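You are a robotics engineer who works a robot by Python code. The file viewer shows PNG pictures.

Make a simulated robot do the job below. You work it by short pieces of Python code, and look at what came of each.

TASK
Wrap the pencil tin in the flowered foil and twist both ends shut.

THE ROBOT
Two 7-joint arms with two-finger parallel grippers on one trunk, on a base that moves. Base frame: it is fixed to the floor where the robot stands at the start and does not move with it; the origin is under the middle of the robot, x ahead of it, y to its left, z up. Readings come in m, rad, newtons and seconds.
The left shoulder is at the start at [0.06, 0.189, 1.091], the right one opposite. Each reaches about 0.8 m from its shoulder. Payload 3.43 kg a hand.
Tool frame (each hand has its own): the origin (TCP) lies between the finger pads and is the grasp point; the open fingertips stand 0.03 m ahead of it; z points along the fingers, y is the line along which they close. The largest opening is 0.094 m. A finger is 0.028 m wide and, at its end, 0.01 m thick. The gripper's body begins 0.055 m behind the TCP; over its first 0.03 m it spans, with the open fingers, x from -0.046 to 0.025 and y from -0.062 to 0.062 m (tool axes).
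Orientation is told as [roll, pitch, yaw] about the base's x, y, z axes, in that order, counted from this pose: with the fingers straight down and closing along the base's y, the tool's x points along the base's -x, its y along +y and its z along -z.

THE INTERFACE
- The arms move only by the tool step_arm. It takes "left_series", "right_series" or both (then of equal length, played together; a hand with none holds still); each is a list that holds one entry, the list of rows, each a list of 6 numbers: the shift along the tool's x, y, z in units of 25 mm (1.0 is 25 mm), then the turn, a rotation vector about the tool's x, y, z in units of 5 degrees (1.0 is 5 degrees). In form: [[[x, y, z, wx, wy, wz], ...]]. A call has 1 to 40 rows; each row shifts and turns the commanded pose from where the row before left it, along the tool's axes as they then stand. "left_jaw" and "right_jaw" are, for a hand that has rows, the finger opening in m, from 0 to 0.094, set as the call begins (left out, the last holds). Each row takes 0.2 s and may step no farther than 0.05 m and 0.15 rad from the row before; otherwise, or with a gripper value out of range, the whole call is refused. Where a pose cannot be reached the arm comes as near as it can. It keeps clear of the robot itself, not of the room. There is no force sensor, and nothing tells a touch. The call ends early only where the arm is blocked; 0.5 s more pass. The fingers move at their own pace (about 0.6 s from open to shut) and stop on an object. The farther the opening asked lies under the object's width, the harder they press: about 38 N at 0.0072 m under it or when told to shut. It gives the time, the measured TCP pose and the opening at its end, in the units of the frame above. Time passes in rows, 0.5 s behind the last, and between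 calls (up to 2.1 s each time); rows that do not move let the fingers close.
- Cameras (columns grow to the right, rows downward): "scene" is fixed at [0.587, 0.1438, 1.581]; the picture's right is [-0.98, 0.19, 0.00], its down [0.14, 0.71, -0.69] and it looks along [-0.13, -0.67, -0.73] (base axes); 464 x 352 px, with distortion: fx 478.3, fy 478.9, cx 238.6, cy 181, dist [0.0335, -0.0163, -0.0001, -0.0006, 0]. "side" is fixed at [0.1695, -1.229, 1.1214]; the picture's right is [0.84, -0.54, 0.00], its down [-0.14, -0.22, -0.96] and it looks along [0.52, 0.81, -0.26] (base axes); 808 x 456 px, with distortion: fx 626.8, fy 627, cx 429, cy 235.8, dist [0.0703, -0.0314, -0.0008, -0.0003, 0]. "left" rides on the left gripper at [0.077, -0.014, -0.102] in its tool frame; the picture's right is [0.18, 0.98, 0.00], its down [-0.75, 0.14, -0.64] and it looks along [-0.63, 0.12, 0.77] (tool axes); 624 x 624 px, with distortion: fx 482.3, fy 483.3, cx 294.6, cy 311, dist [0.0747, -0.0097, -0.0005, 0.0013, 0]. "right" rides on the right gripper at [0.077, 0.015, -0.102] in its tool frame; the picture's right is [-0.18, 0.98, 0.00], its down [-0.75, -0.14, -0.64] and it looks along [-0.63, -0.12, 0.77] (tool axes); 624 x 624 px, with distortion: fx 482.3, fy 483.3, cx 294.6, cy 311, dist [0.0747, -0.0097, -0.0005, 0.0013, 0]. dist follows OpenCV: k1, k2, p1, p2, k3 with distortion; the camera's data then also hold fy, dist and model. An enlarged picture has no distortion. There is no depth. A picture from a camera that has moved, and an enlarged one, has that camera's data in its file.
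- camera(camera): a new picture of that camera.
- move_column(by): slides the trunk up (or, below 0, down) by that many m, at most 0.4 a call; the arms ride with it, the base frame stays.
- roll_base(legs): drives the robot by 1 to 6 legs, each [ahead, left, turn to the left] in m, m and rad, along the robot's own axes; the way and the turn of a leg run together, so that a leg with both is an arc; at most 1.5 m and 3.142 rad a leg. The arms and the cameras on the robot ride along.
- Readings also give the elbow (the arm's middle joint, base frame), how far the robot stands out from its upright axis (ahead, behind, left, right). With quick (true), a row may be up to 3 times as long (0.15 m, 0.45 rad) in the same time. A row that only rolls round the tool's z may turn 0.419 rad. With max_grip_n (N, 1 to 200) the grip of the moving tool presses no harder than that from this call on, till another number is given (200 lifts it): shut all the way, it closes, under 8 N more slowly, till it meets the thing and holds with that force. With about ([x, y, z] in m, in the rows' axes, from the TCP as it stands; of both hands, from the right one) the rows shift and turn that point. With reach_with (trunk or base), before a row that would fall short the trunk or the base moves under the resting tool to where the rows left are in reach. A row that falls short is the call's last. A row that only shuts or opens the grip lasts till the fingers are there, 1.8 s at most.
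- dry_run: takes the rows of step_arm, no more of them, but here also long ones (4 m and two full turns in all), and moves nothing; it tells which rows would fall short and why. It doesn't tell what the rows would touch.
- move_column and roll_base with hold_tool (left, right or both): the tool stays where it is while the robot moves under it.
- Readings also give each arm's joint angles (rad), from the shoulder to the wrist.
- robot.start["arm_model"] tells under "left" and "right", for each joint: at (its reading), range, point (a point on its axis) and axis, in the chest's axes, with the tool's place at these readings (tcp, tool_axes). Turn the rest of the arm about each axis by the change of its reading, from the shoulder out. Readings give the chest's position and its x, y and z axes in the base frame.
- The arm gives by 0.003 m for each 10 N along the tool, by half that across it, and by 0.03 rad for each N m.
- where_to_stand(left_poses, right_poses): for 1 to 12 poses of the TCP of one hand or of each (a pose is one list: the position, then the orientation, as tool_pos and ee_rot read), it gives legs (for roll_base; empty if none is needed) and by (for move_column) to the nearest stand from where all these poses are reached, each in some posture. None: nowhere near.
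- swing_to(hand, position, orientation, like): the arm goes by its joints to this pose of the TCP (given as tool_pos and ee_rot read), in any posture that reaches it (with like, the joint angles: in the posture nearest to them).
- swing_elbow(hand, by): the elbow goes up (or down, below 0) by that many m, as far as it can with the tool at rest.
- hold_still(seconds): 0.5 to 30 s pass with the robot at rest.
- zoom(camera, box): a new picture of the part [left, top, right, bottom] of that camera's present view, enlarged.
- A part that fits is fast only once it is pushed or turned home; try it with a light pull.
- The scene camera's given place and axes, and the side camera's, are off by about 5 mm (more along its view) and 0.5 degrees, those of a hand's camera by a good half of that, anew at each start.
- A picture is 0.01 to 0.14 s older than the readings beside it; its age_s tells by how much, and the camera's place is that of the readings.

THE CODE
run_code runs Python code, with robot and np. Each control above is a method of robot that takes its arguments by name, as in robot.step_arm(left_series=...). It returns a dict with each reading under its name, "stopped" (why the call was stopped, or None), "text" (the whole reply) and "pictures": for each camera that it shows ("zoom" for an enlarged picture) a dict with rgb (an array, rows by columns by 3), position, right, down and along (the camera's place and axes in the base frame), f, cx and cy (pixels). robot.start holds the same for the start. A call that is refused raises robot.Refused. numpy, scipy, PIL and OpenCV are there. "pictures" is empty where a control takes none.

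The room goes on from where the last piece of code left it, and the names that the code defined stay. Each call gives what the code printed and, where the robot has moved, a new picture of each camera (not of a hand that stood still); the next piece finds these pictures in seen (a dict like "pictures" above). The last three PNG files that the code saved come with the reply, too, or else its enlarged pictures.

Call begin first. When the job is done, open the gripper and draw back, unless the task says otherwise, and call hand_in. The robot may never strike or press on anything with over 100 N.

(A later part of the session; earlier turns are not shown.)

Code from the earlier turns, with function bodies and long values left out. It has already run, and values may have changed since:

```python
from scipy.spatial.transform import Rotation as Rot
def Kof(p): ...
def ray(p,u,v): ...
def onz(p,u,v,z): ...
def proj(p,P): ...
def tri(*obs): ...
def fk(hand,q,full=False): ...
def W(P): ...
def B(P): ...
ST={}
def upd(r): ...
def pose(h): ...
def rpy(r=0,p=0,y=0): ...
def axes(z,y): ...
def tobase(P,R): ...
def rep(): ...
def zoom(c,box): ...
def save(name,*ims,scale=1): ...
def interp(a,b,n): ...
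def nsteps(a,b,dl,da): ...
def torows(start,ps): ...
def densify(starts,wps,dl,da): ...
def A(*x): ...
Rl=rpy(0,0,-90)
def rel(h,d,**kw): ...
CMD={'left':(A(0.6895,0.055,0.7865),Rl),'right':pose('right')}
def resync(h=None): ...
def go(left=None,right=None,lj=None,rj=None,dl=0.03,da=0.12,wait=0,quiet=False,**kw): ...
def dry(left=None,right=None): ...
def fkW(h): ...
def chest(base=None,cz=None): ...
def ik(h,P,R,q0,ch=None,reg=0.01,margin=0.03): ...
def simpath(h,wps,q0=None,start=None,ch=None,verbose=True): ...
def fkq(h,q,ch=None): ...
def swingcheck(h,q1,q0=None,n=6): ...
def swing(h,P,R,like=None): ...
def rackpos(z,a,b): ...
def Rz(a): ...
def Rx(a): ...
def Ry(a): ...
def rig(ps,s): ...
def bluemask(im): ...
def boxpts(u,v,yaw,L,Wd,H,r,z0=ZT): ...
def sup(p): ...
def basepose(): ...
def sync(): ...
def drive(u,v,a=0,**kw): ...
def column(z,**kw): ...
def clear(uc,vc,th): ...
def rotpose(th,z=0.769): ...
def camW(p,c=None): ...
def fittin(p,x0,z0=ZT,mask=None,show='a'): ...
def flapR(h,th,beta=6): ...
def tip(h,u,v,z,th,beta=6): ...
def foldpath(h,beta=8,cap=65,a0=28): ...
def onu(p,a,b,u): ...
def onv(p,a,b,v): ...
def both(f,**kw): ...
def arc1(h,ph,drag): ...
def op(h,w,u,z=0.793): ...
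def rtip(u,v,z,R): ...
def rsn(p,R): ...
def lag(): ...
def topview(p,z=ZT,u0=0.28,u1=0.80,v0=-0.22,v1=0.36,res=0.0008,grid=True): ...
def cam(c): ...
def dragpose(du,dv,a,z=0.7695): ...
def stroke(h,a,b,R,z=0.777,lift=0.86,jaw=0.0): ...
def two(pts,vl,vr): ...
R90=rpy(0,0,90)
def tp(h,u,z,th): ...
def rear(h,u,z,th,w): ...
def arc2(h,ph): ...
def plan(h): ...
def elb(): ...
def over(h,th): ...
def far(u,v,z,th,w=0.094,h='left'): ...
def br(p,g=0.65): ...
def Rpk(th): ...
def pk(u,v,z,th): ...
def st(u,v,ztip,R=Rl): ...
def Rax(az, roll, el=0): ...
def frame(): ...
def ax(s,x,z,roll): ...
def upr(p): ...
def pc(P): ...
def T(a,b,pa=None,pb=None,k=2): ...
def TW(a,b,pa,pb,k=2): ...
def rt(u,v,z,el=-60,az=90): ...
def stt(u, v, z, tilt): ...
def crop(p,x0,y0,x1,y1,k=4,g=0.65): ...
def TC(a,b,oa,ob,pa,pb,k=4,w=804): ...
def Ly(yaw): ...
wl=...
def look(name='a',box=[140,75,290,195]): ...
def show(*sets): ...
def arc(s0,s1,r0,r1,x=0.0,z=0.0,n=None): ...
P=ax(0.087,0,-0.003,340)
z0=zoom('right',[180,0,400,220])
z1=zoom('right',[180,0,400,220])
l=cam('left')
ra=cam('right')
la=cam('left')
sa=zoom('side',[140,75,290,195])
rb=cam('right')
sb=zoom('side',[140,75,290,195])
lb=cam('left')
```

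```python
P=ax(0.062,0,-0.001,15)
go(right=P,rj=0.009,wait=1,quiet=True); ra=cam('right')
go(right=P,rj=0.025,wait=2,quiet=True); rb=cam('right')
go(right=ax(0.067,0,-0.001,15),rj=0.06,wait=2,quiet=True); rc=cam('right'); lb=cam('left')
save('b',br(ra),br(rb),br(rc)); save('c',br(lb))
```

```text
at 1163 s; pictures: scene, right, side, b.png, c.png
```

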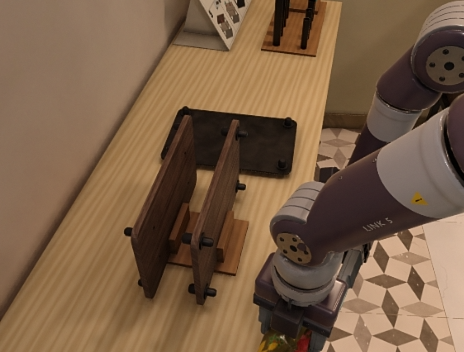

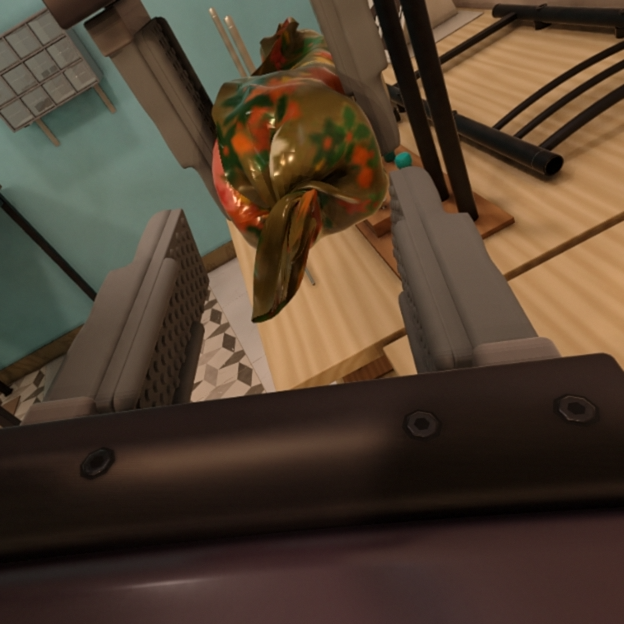

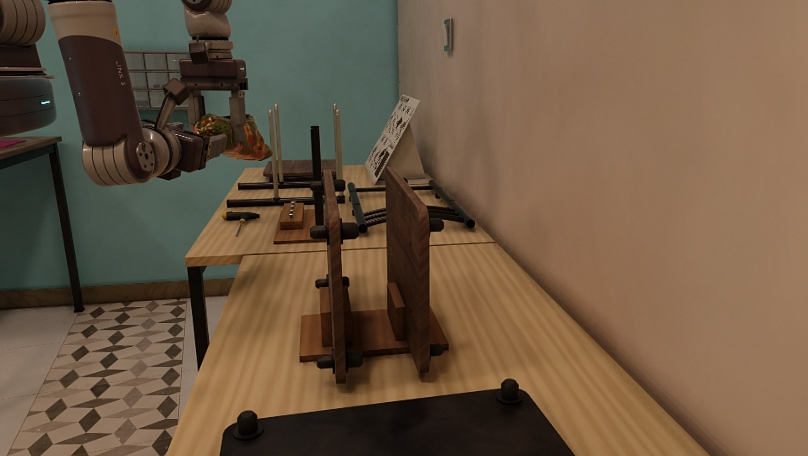

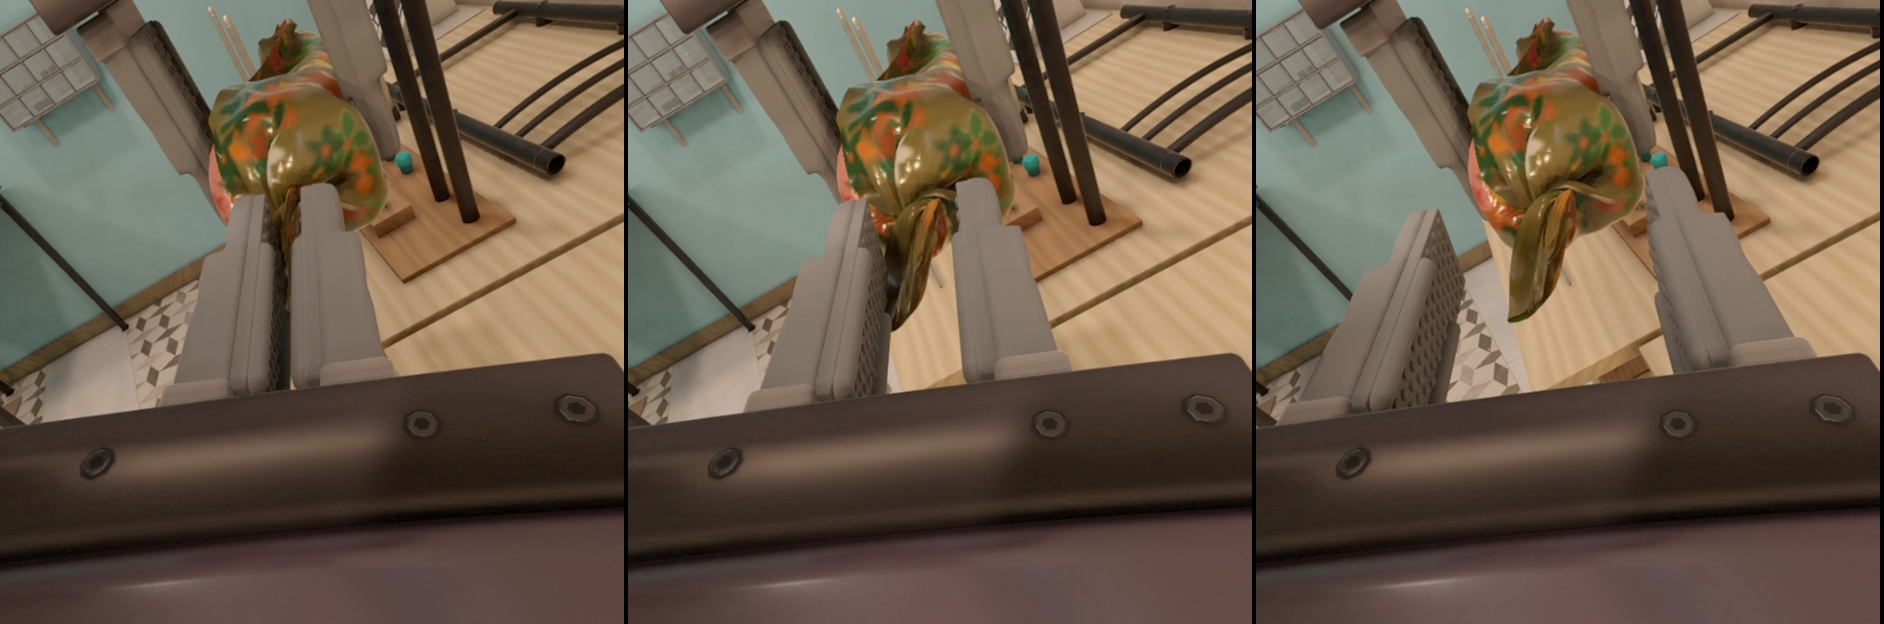

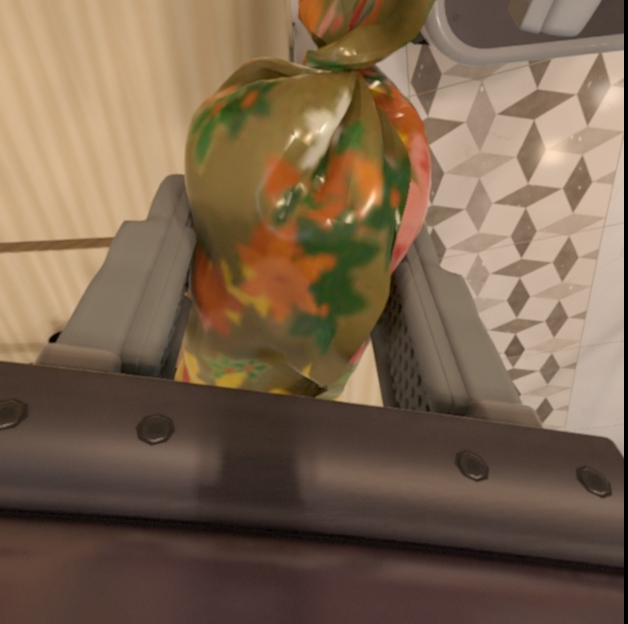

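```python
go(right=ax(0.10,0,-0.001,15),rj=0.094,dl=0.01,quiet=True); ra=zoom('right',[150,0,450,300])
go(right=arc(0.10,0.10,15,105),da=0.14,quiet=True); rb=zoom('right',[150,0,450,300])
go(right=arc(0.10,0.10,105,195),da=0.14,quiet=True); rc=zoom('right',[150,0,450,300]); r=cam('right')
save('b',br(ra),br(rb),br(rc)); s=zoom('side',[140,75,290,195]); save('a',br(s))
```

```text
at 1171 s; pictures: scene, right, side, b.png, a.png
```

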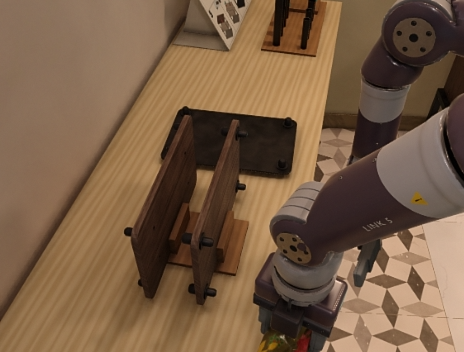

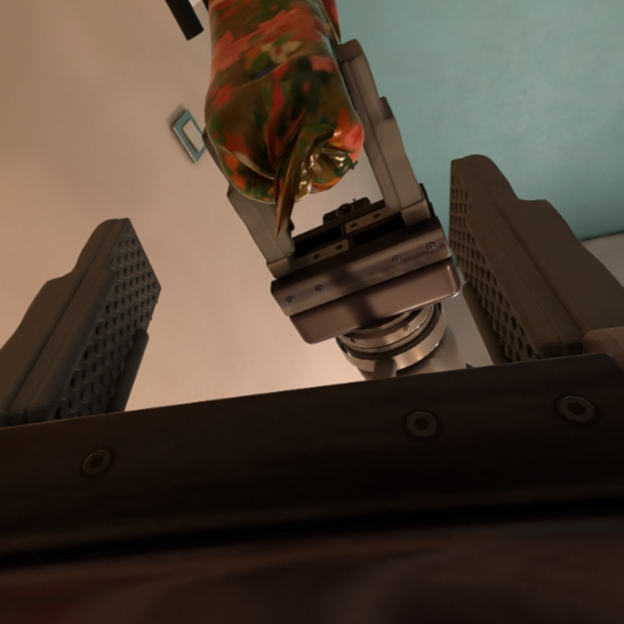

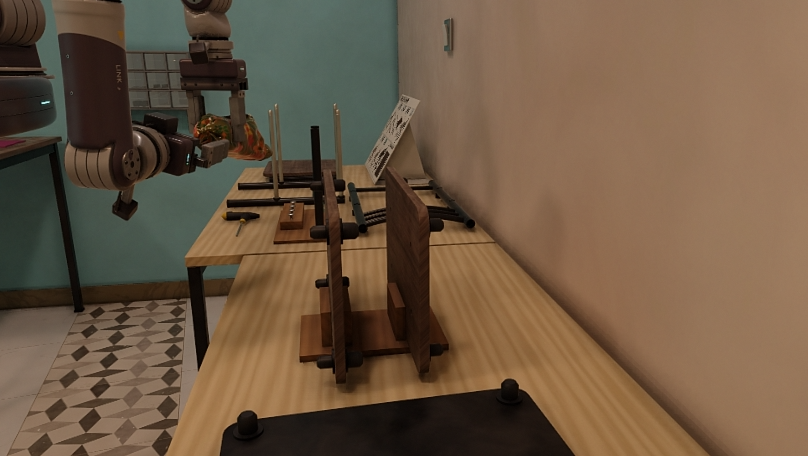

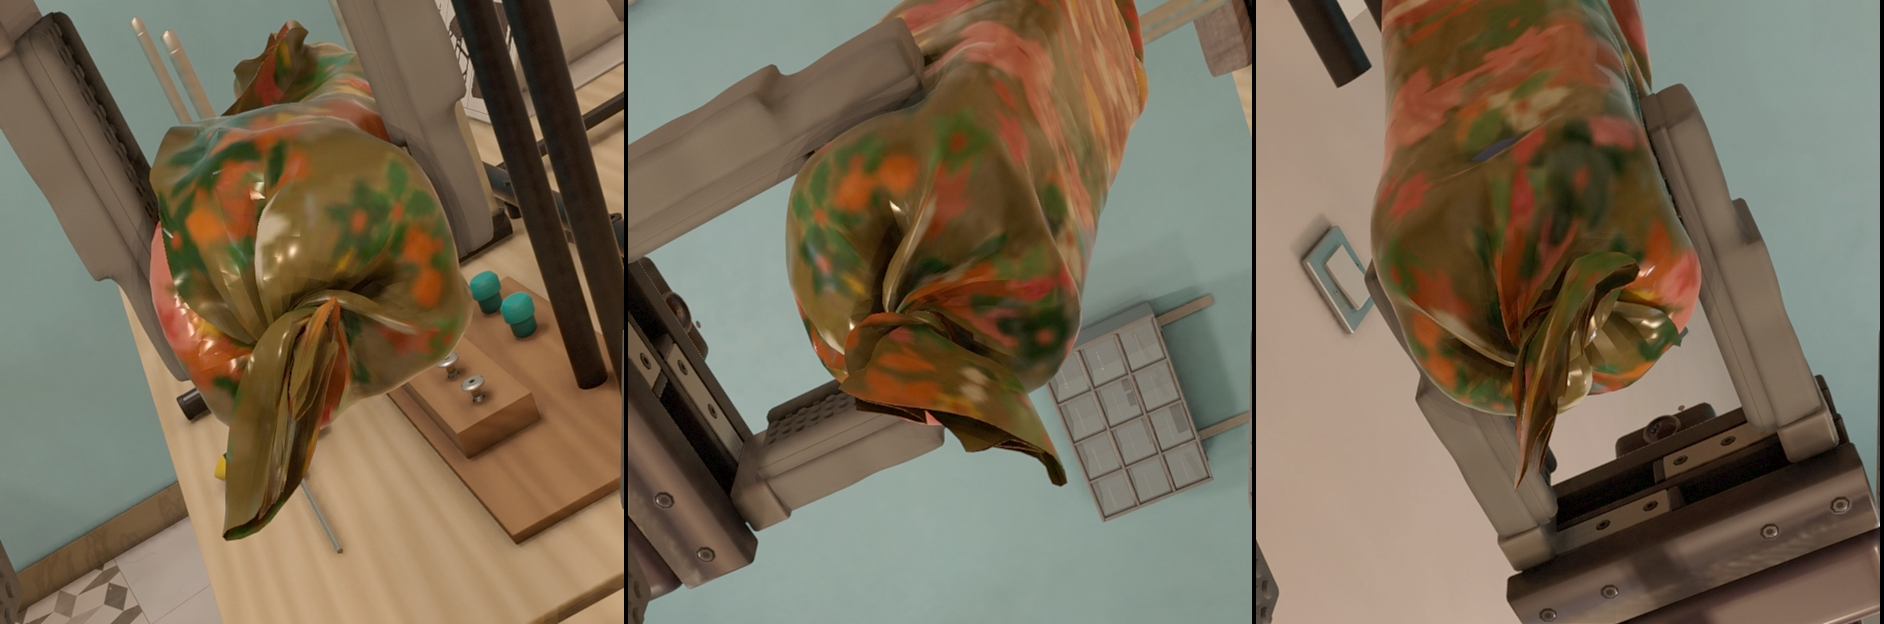

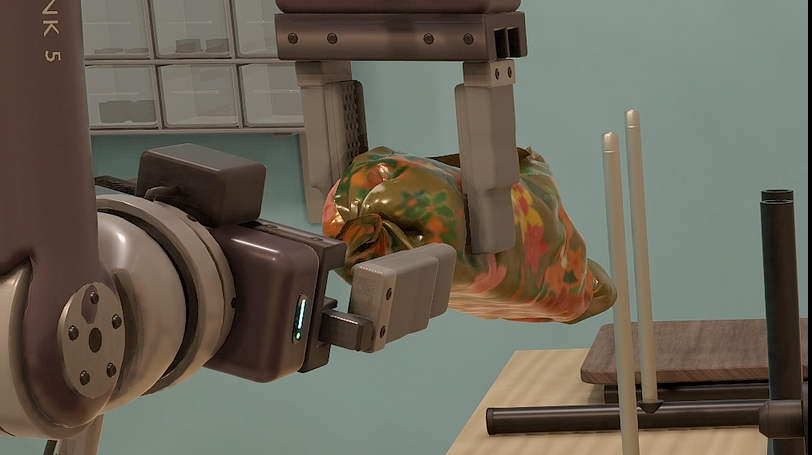

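```python
go(right=arc(0.10,0.10,195,218),da=0.14,quiet=True)
P=ax(0.067,0,-0.001,218); go(right=P,rj=0.06,dl=0.008,quiet=True); ra=cam('right')
for j in (0.035,0.02,0.012,0.007,0.003):
    go(right=P,rj=j,wait=1,quiet=True); print(j,ST['right_gripper_width'])
rb=cam('right'); la=cam('left')
go(right=arc(0.067,0.062,218,150,z=-0.001),da=0.08); rc=zoom('right',[150,0,450,300]); lb=cam('left')
save('b',br(ra),br(rb),br(rc)); save('c',br(la),br(lb))
```

```text
0.035 0.035
0.02 0.02
0.012 0.012
0.007 0.0058
0.003 0.0025
right at [ 0.4499 -0.0171  1.0016] err [-0.6 -2.5 -0.3] ang [0.2 0.1 0.1] w 0.0027 q [ 0.2   0.73  0.87  1.57 -1.52 -1.57 -0.56]
at 1181 s; pictures: scene, right, side, b.png, c.png
```

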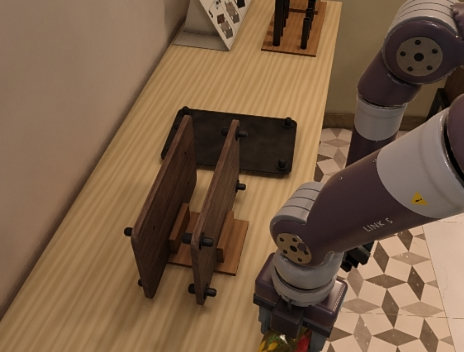

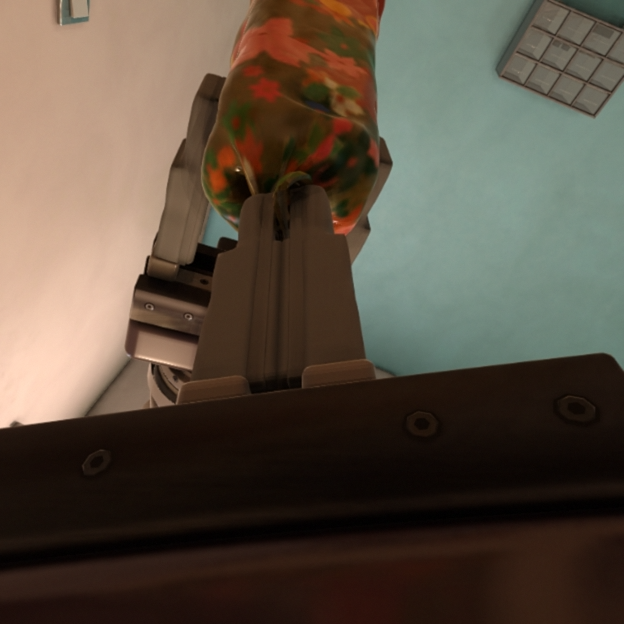

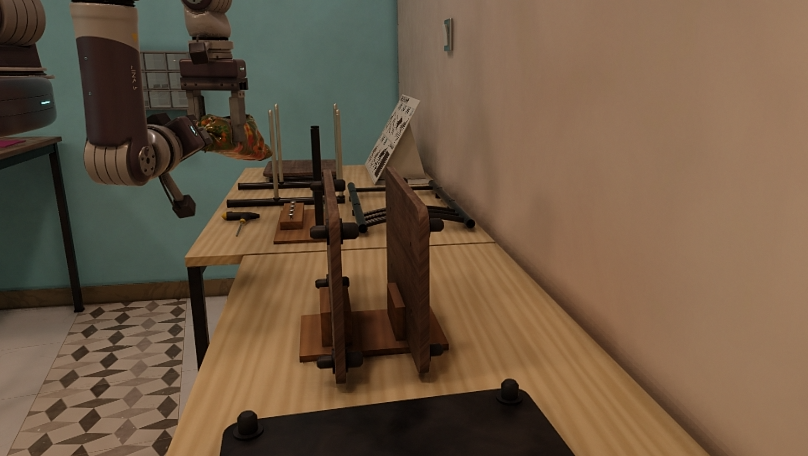

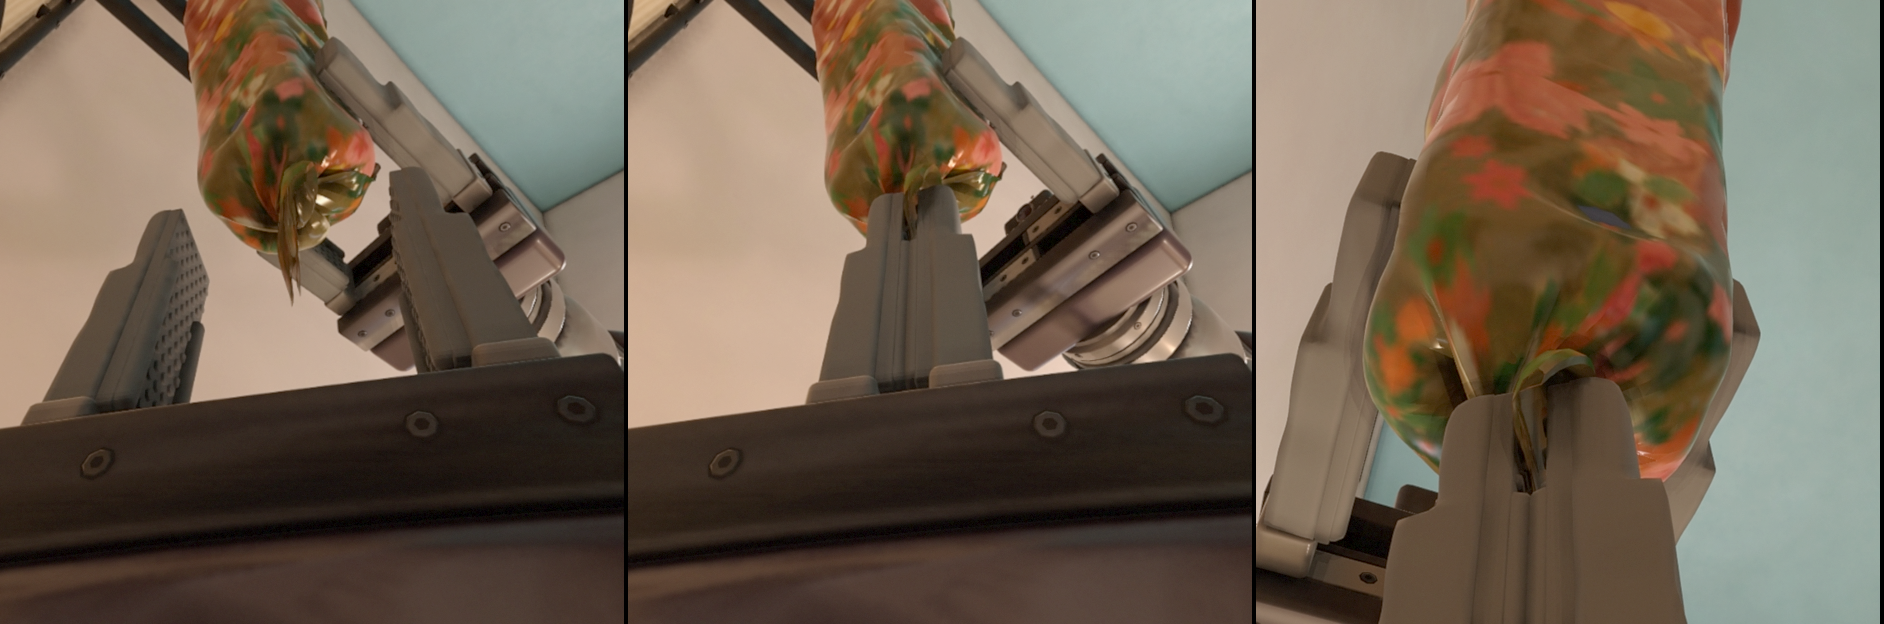

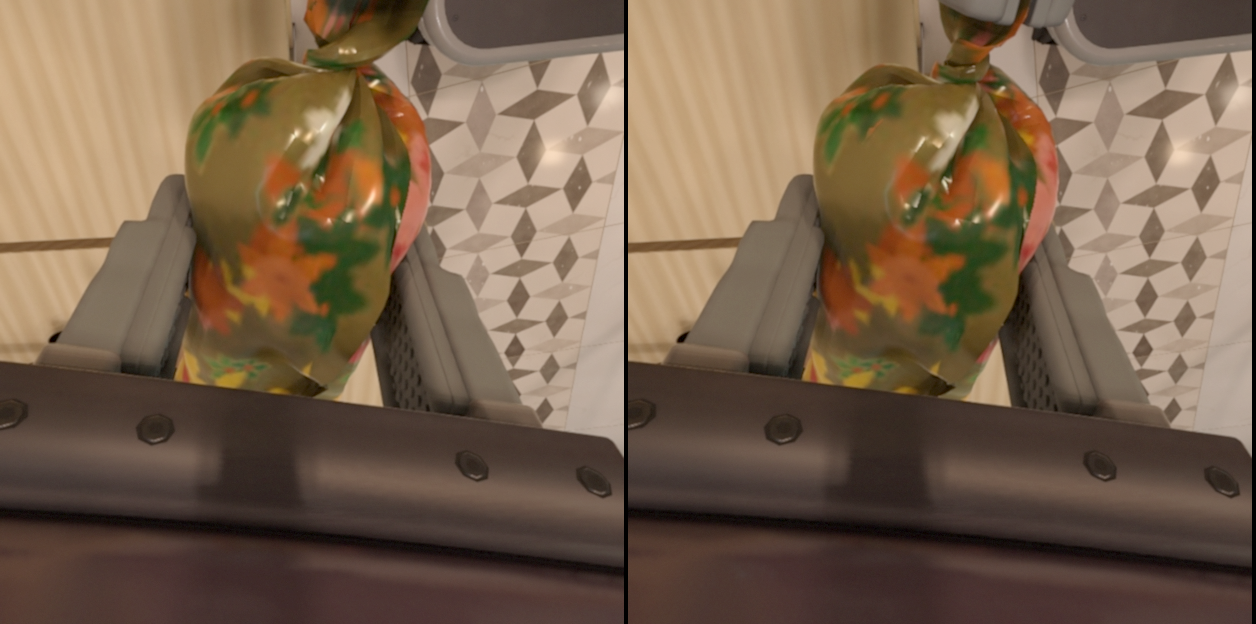

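```python
go(right=arc(0.062,0.058,150,75,z=-0.001),da=0.08); la=cam('left')
P=ax(0.058,0,-0.001,75)
go(right=P,rj=0.009,wait=1,quiet=True)
go(right=ax(0.060,0,-0.001,75),rj=0.025,wait=2,quiet=True); ra=cam('right')
go(right=ax(0.066,0,-0.001,75),rj=0.06,wait=2,quiet=True); rb=cam('right')
go(right=ax(0.11,0,-0.001,75),rj=0.094,dl=0.01,quiet=True); rc=zoom('right',[150,0,450,300]); lb=cam('left')
save('b',br(ra),br(rb),br(rc)); save('c',br(la),br(lb))
```

```text
right at [ 0.4512 -0.0128  1.0032] err [-0.3 -2.1  1.3] ang [ 0.2  0.3 -0.2] w 0.0028 q [ 0.19  0.6   1.1   1.4  -1.5  -1.57 -1.79]
at 1189 s; pictures: scene, right, side, b.png, c.png
```

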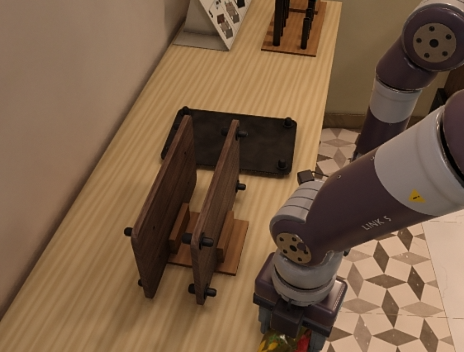

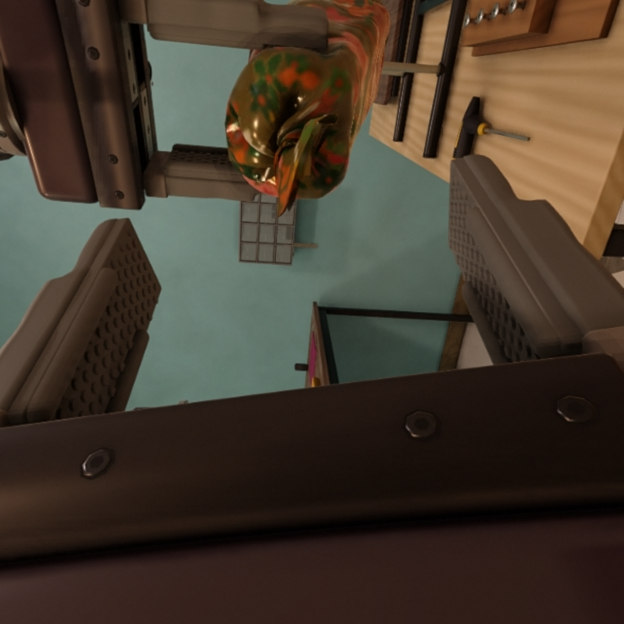

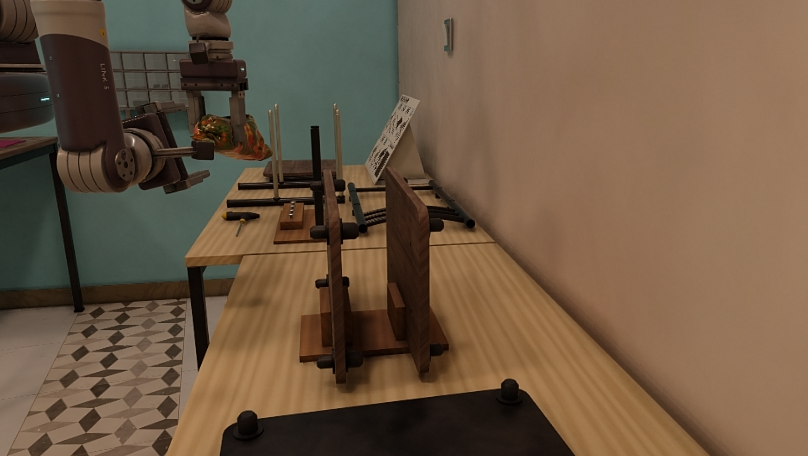

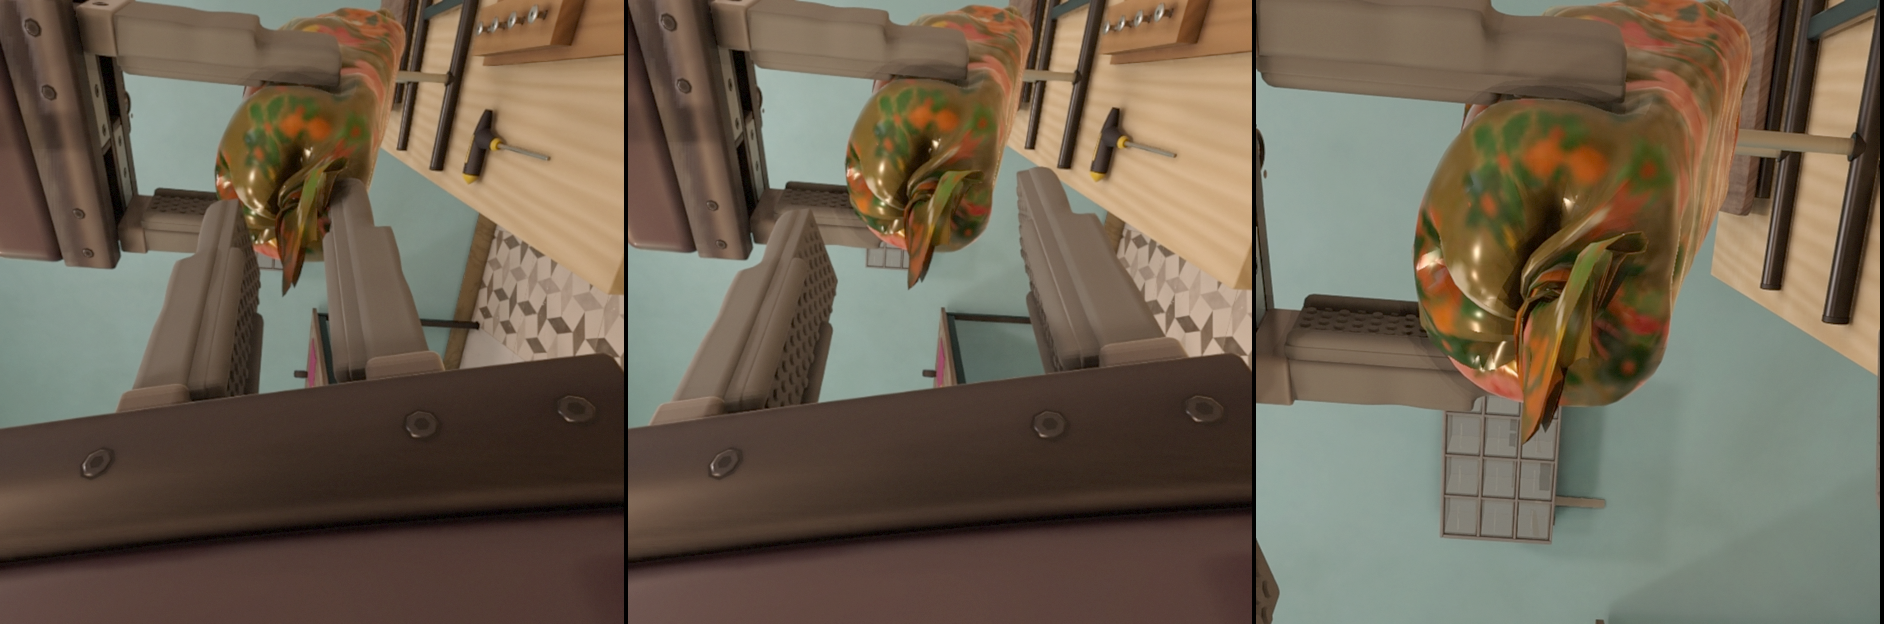

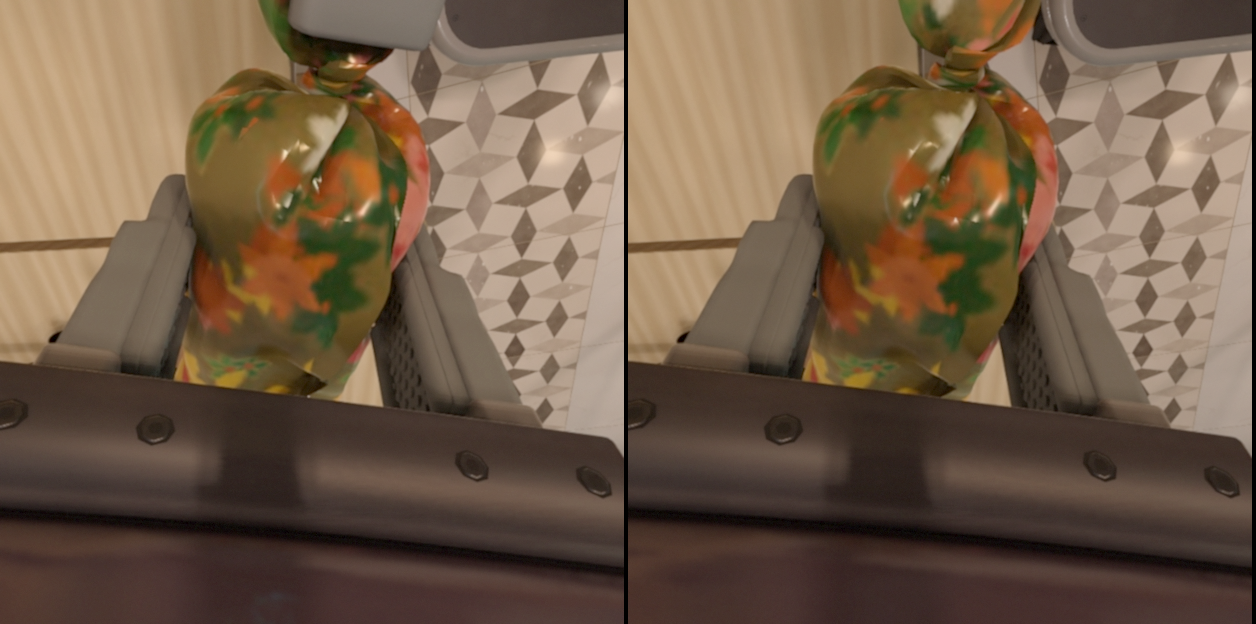

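```python
go(right=arc(0.11,0.20,75,180),da=0.14,quiet=True)
go(right=(A(0.33,-0.30,0.99),Rax(65,180)),quiet=True)
go(left=[wl[4],wl[3]],dl=0.02,da=0.08); s0=zoom('side',[110,50,350,200])
save('a',br(s0),scale=2)
```

```text
left at [0.4505 0.1003 1.0341] err [ 0.5  0.3 -0.9] ang [0.1 0.5 0.1] w 0.0562 q [-0.35  0.34  0.33  1.88  0.    0.6   0.35]
at 1199 s; pictures: scene, right, left, side, a.png
```

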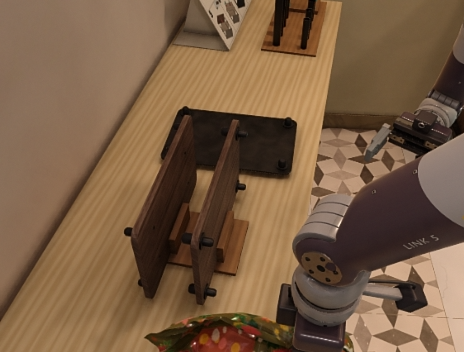

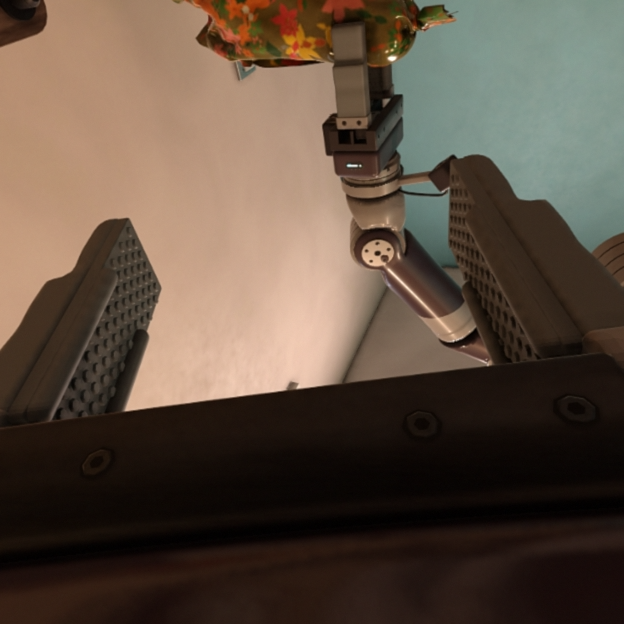

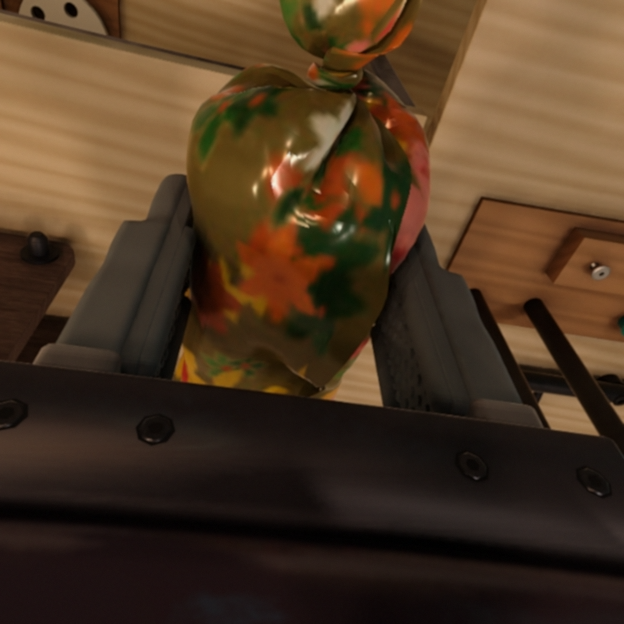

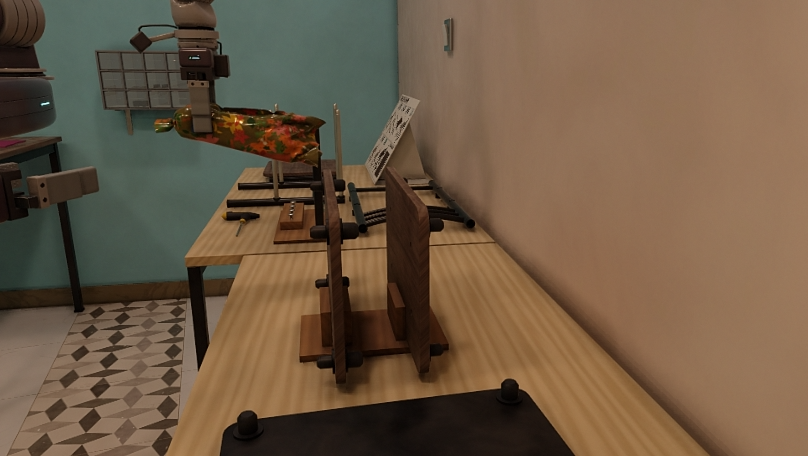

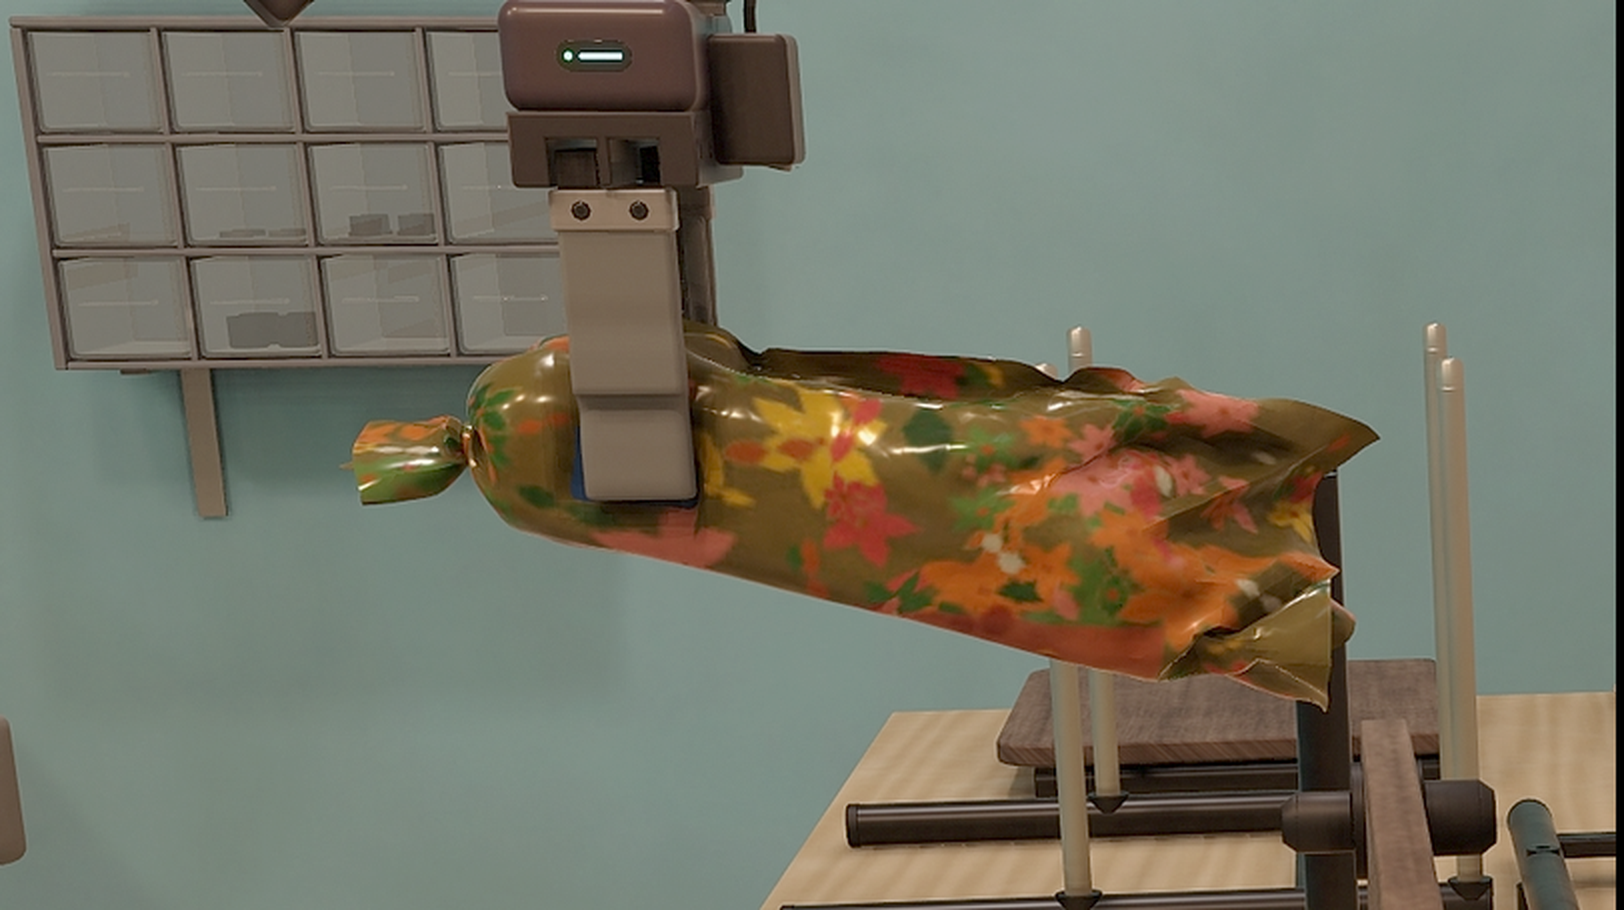

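```python
Rt=Rot.from_euler('x',-7,degrees=True).as_matrix()@Rl
def stR(u,v,z,R): return (A(u,v,z)-0.03*R[:,2],R)
w=[(A(0.45,0.115,1.05),Ly(-45)),(A(0.46,0.125,1.04),Rl),stR(0.52,0.135,0.85,Rt),stR(0.525,0.135,0.775,Rt)]
q,e=simpath('left',w)
go(left=w[:2],dl=0.02,da=0.07); go(left=w[2:],dl=0.012,da=0.05)
s=zoom('side',[150,190,300,320]); l=cam('left'); save('a',br(s)); save('b',br(l))
```

```text
[0.45  0.115 1.05 ] q [-0.31  0.3   0.32  1.9  -0.    0.62 -0.48] err 0.0001
  [0.46  0.125 1.04 ] q [-0.27  0.34  0.32  1.88 -0.    0.61 -1.3 ] err 0.0001
  [0.52  0.139 0.88 ] q [-0.14  0.82  0.42  1.52  0.33  0.38 -1.73] err 0.0
  [0.525 0.139 0.805] q [-0.14  1.04  0.44  1.35  0.39  0.32 -1.8 ] err 0.0
left at [0.4616 0.1229 1.0391] err [ 1.6 -2.1 -0.9] ang [0.1 0.4 0.2] w 0.0562 q [-0.27  0.33  0.33  1.86  0.    0.62 -1.3 ]
left at [0.526  0.1387 0.8054] err [1.  0.  0.6] ang [-0.1  0.1  0.2] w 0.0562 q [-0.14  1.01  0.48  1.33  0.39  0.33 -1.8 ]
at 1209 s; pictures: scene, left, side, a.png, b.png
```

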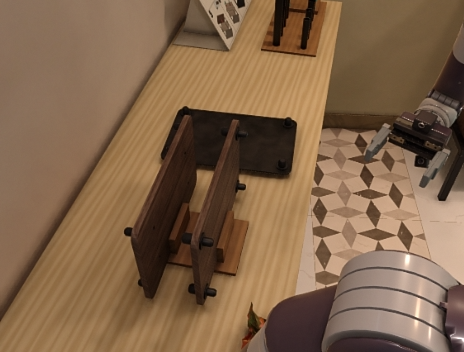

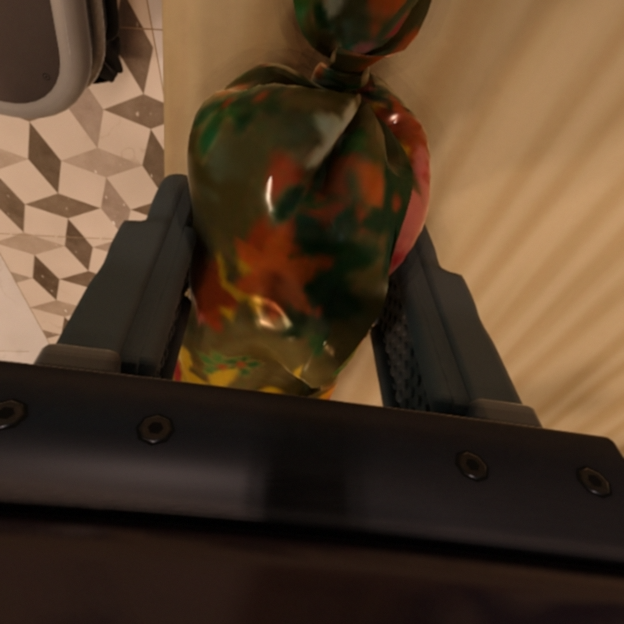

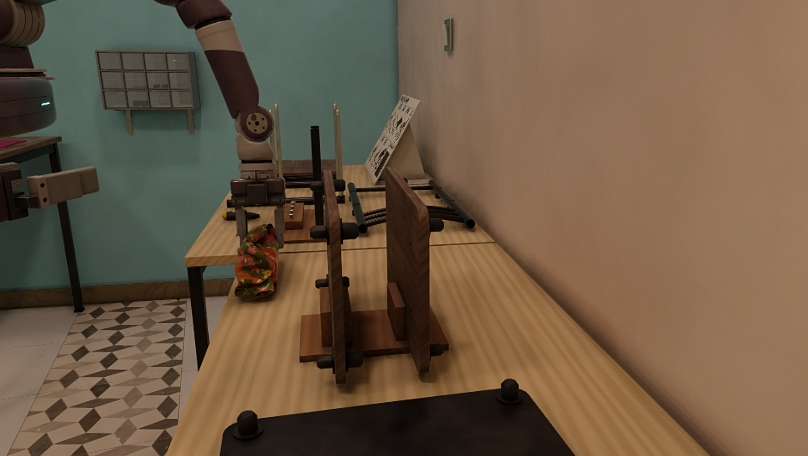

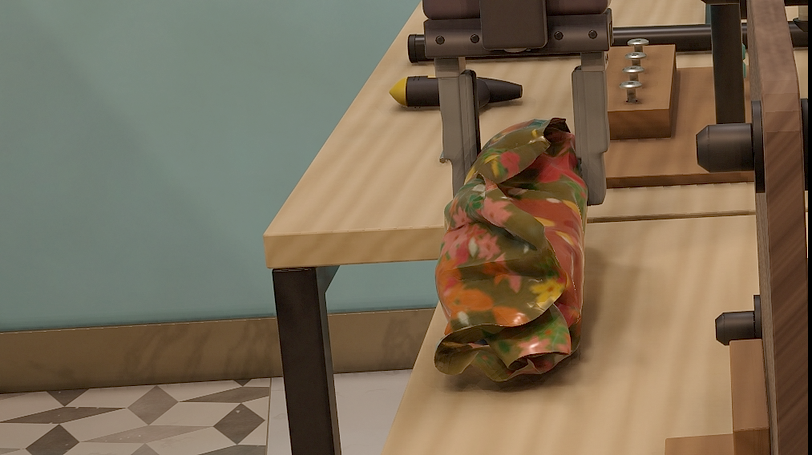

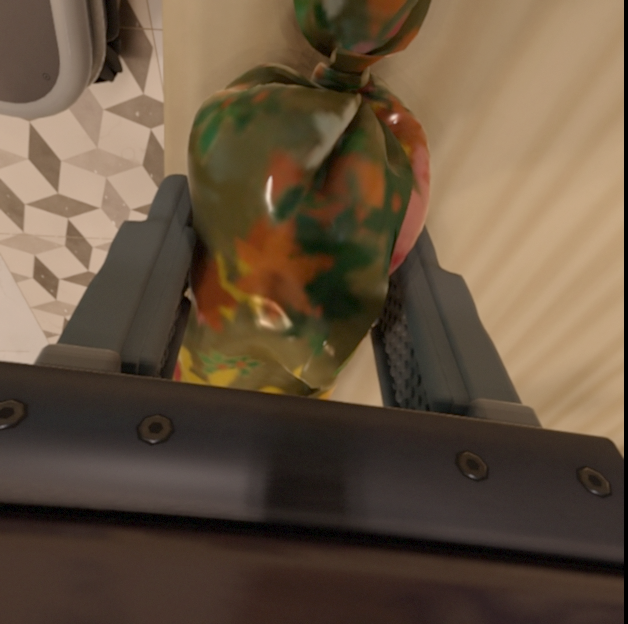

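```python
P=stR(0.525,0.135,0.7555,Rt)
go(left=P,dl=0.003); s0=zoom('side',[170,200,320,320])
for j in (0.056,0.061,0.068): go(left=P,lj=j,wait=2,quiet=True); print(j,ST['left_gripper_width'])
l0=cam('left'); s1=zoom('side',[170,200,320,320])
go(left=P,lj=0.082,wait=2,quiet=True); l1=cam('left')
save('a',br(s0),br(s1)); save('b',br(l0),br(l1))
```

```text
left at [0.5245 0.1362 0.7864] err [-0.5 -2.5  1.1] ang [0.1 0.1 0.1] w 0.0562 q [-0.14  1.08  0.48  1.28  0.4   0.31 -1.8 ]
0.056 0.0564
0.061 0.0616
0.068 0.0683
at 1215 s; pictures: scene, left, side, a.png, b.png
```

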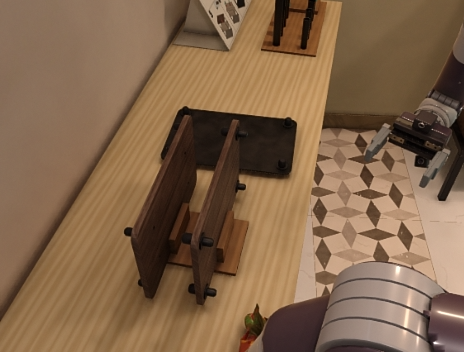

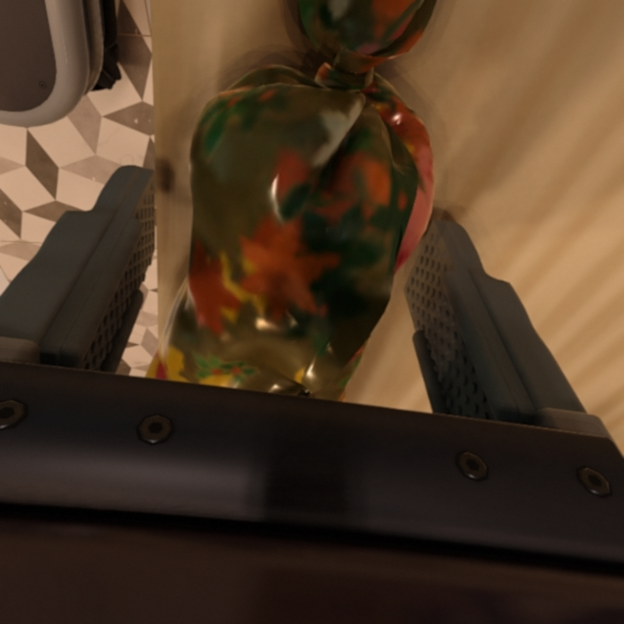

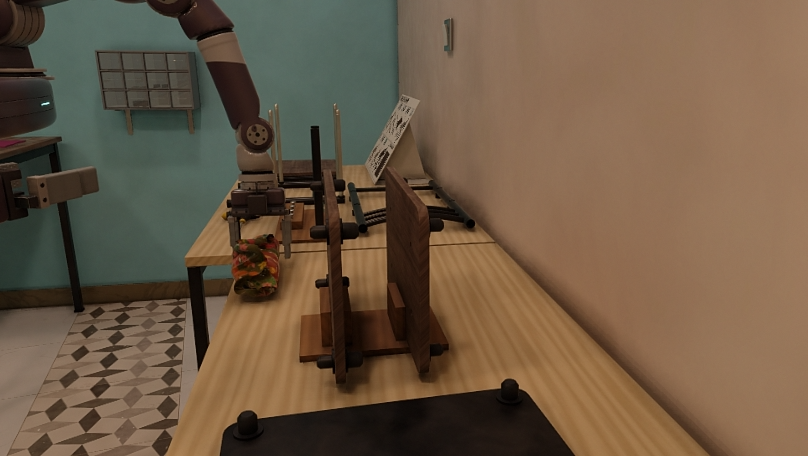

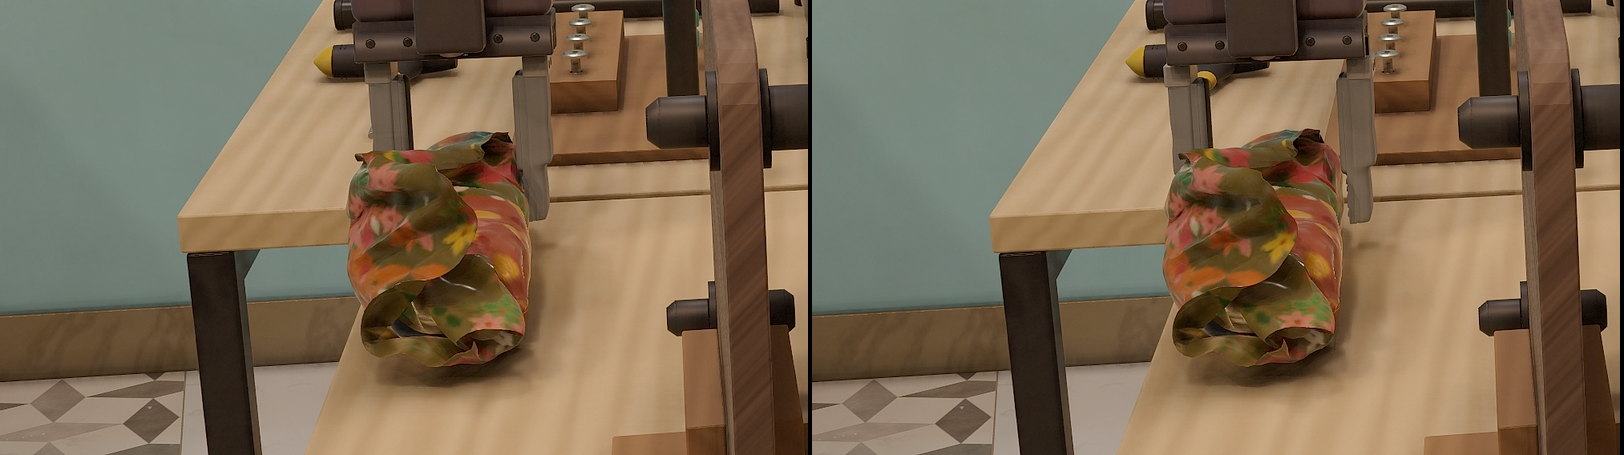

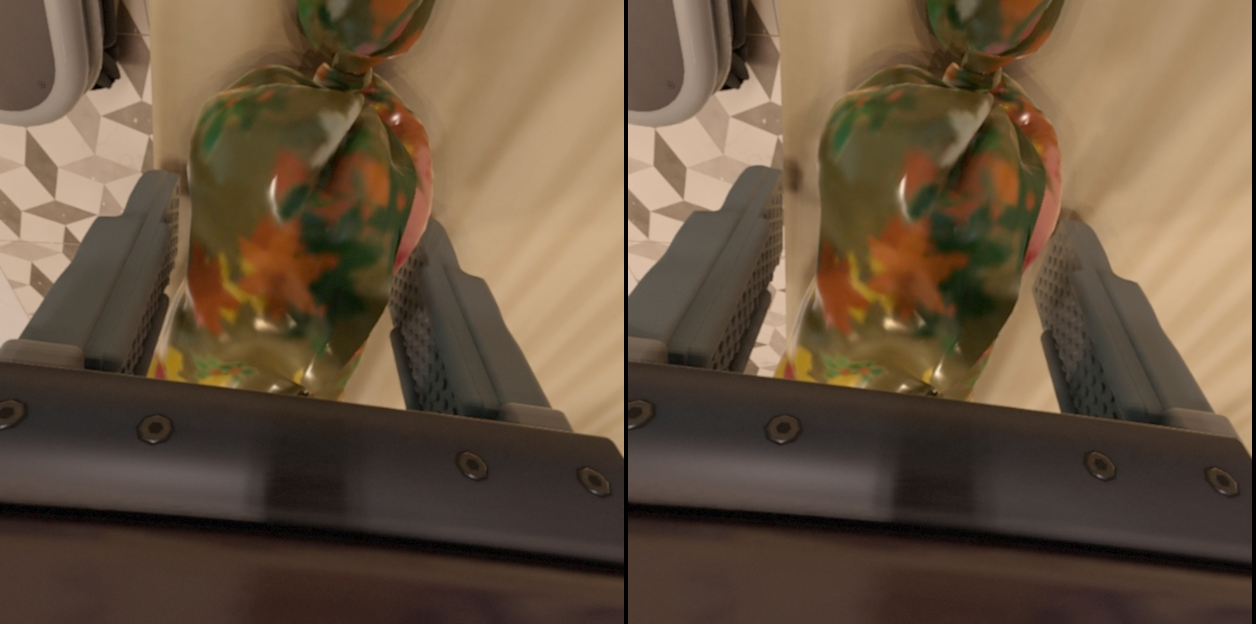

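```python
go(left=[stR(0.525,0.14,0.83,Rt),st(0.50,0.14,0.87)],lj=0.094,dl=0.015,quiet=True); l0=cam('left')
w=[st(0.48,0.13,0.87,Ly(-45)),pk(0.47,0.12,0.86,88)]
q,e=simpath('left',w+[pk(0.47,0.04,0.86,88),st(0.50,0.03,0.88,Ly(45)),st(0.525,0.03,0.88,R90),st(0.525,0.043,0.754,R90)])
go(left=w,quiet=True); l1=cam('left'); z1=zoom('left',[150,100,500,350])
go(left=pk(0.47,0.04,0.86,88),quiet=True); l2=cam('left')
save('a',br(l0),br(z1)); save('b',br(l1),br(l2),scale=1.5)
```

```text
[0.48 0.13 0.9 ] q [-0.25  0.67  0.48  1.66  0.    0.32 -0.54] err 0.0002
  [0.469 0.12  0.89 ] q [-0.29  0.66  0.52  1.69 -0.04  0.23  0.33] err 0.0
  [0.469 0.04  0.89 ] q [-0.48  0.73  0.47  1.59 -0.05  0.32  0.53] err 0.0
  [0.5  0.03 0.91] q [-0.46  0.78  0.39  1.47  0.    0.5   1.25] err 0.0002
  [0.525 0.03  0.91 ] q [-0.44  0.85  0.35  1.38  0.    0.57  2.01] err 0.0001
  [0.525 0.043 0.784] q [-0.41  1.18  0.37  1.17  0.    0.42  1.98] err 0.0
at 1221 s; pictures: scene, left, side, a.png, b.png
```

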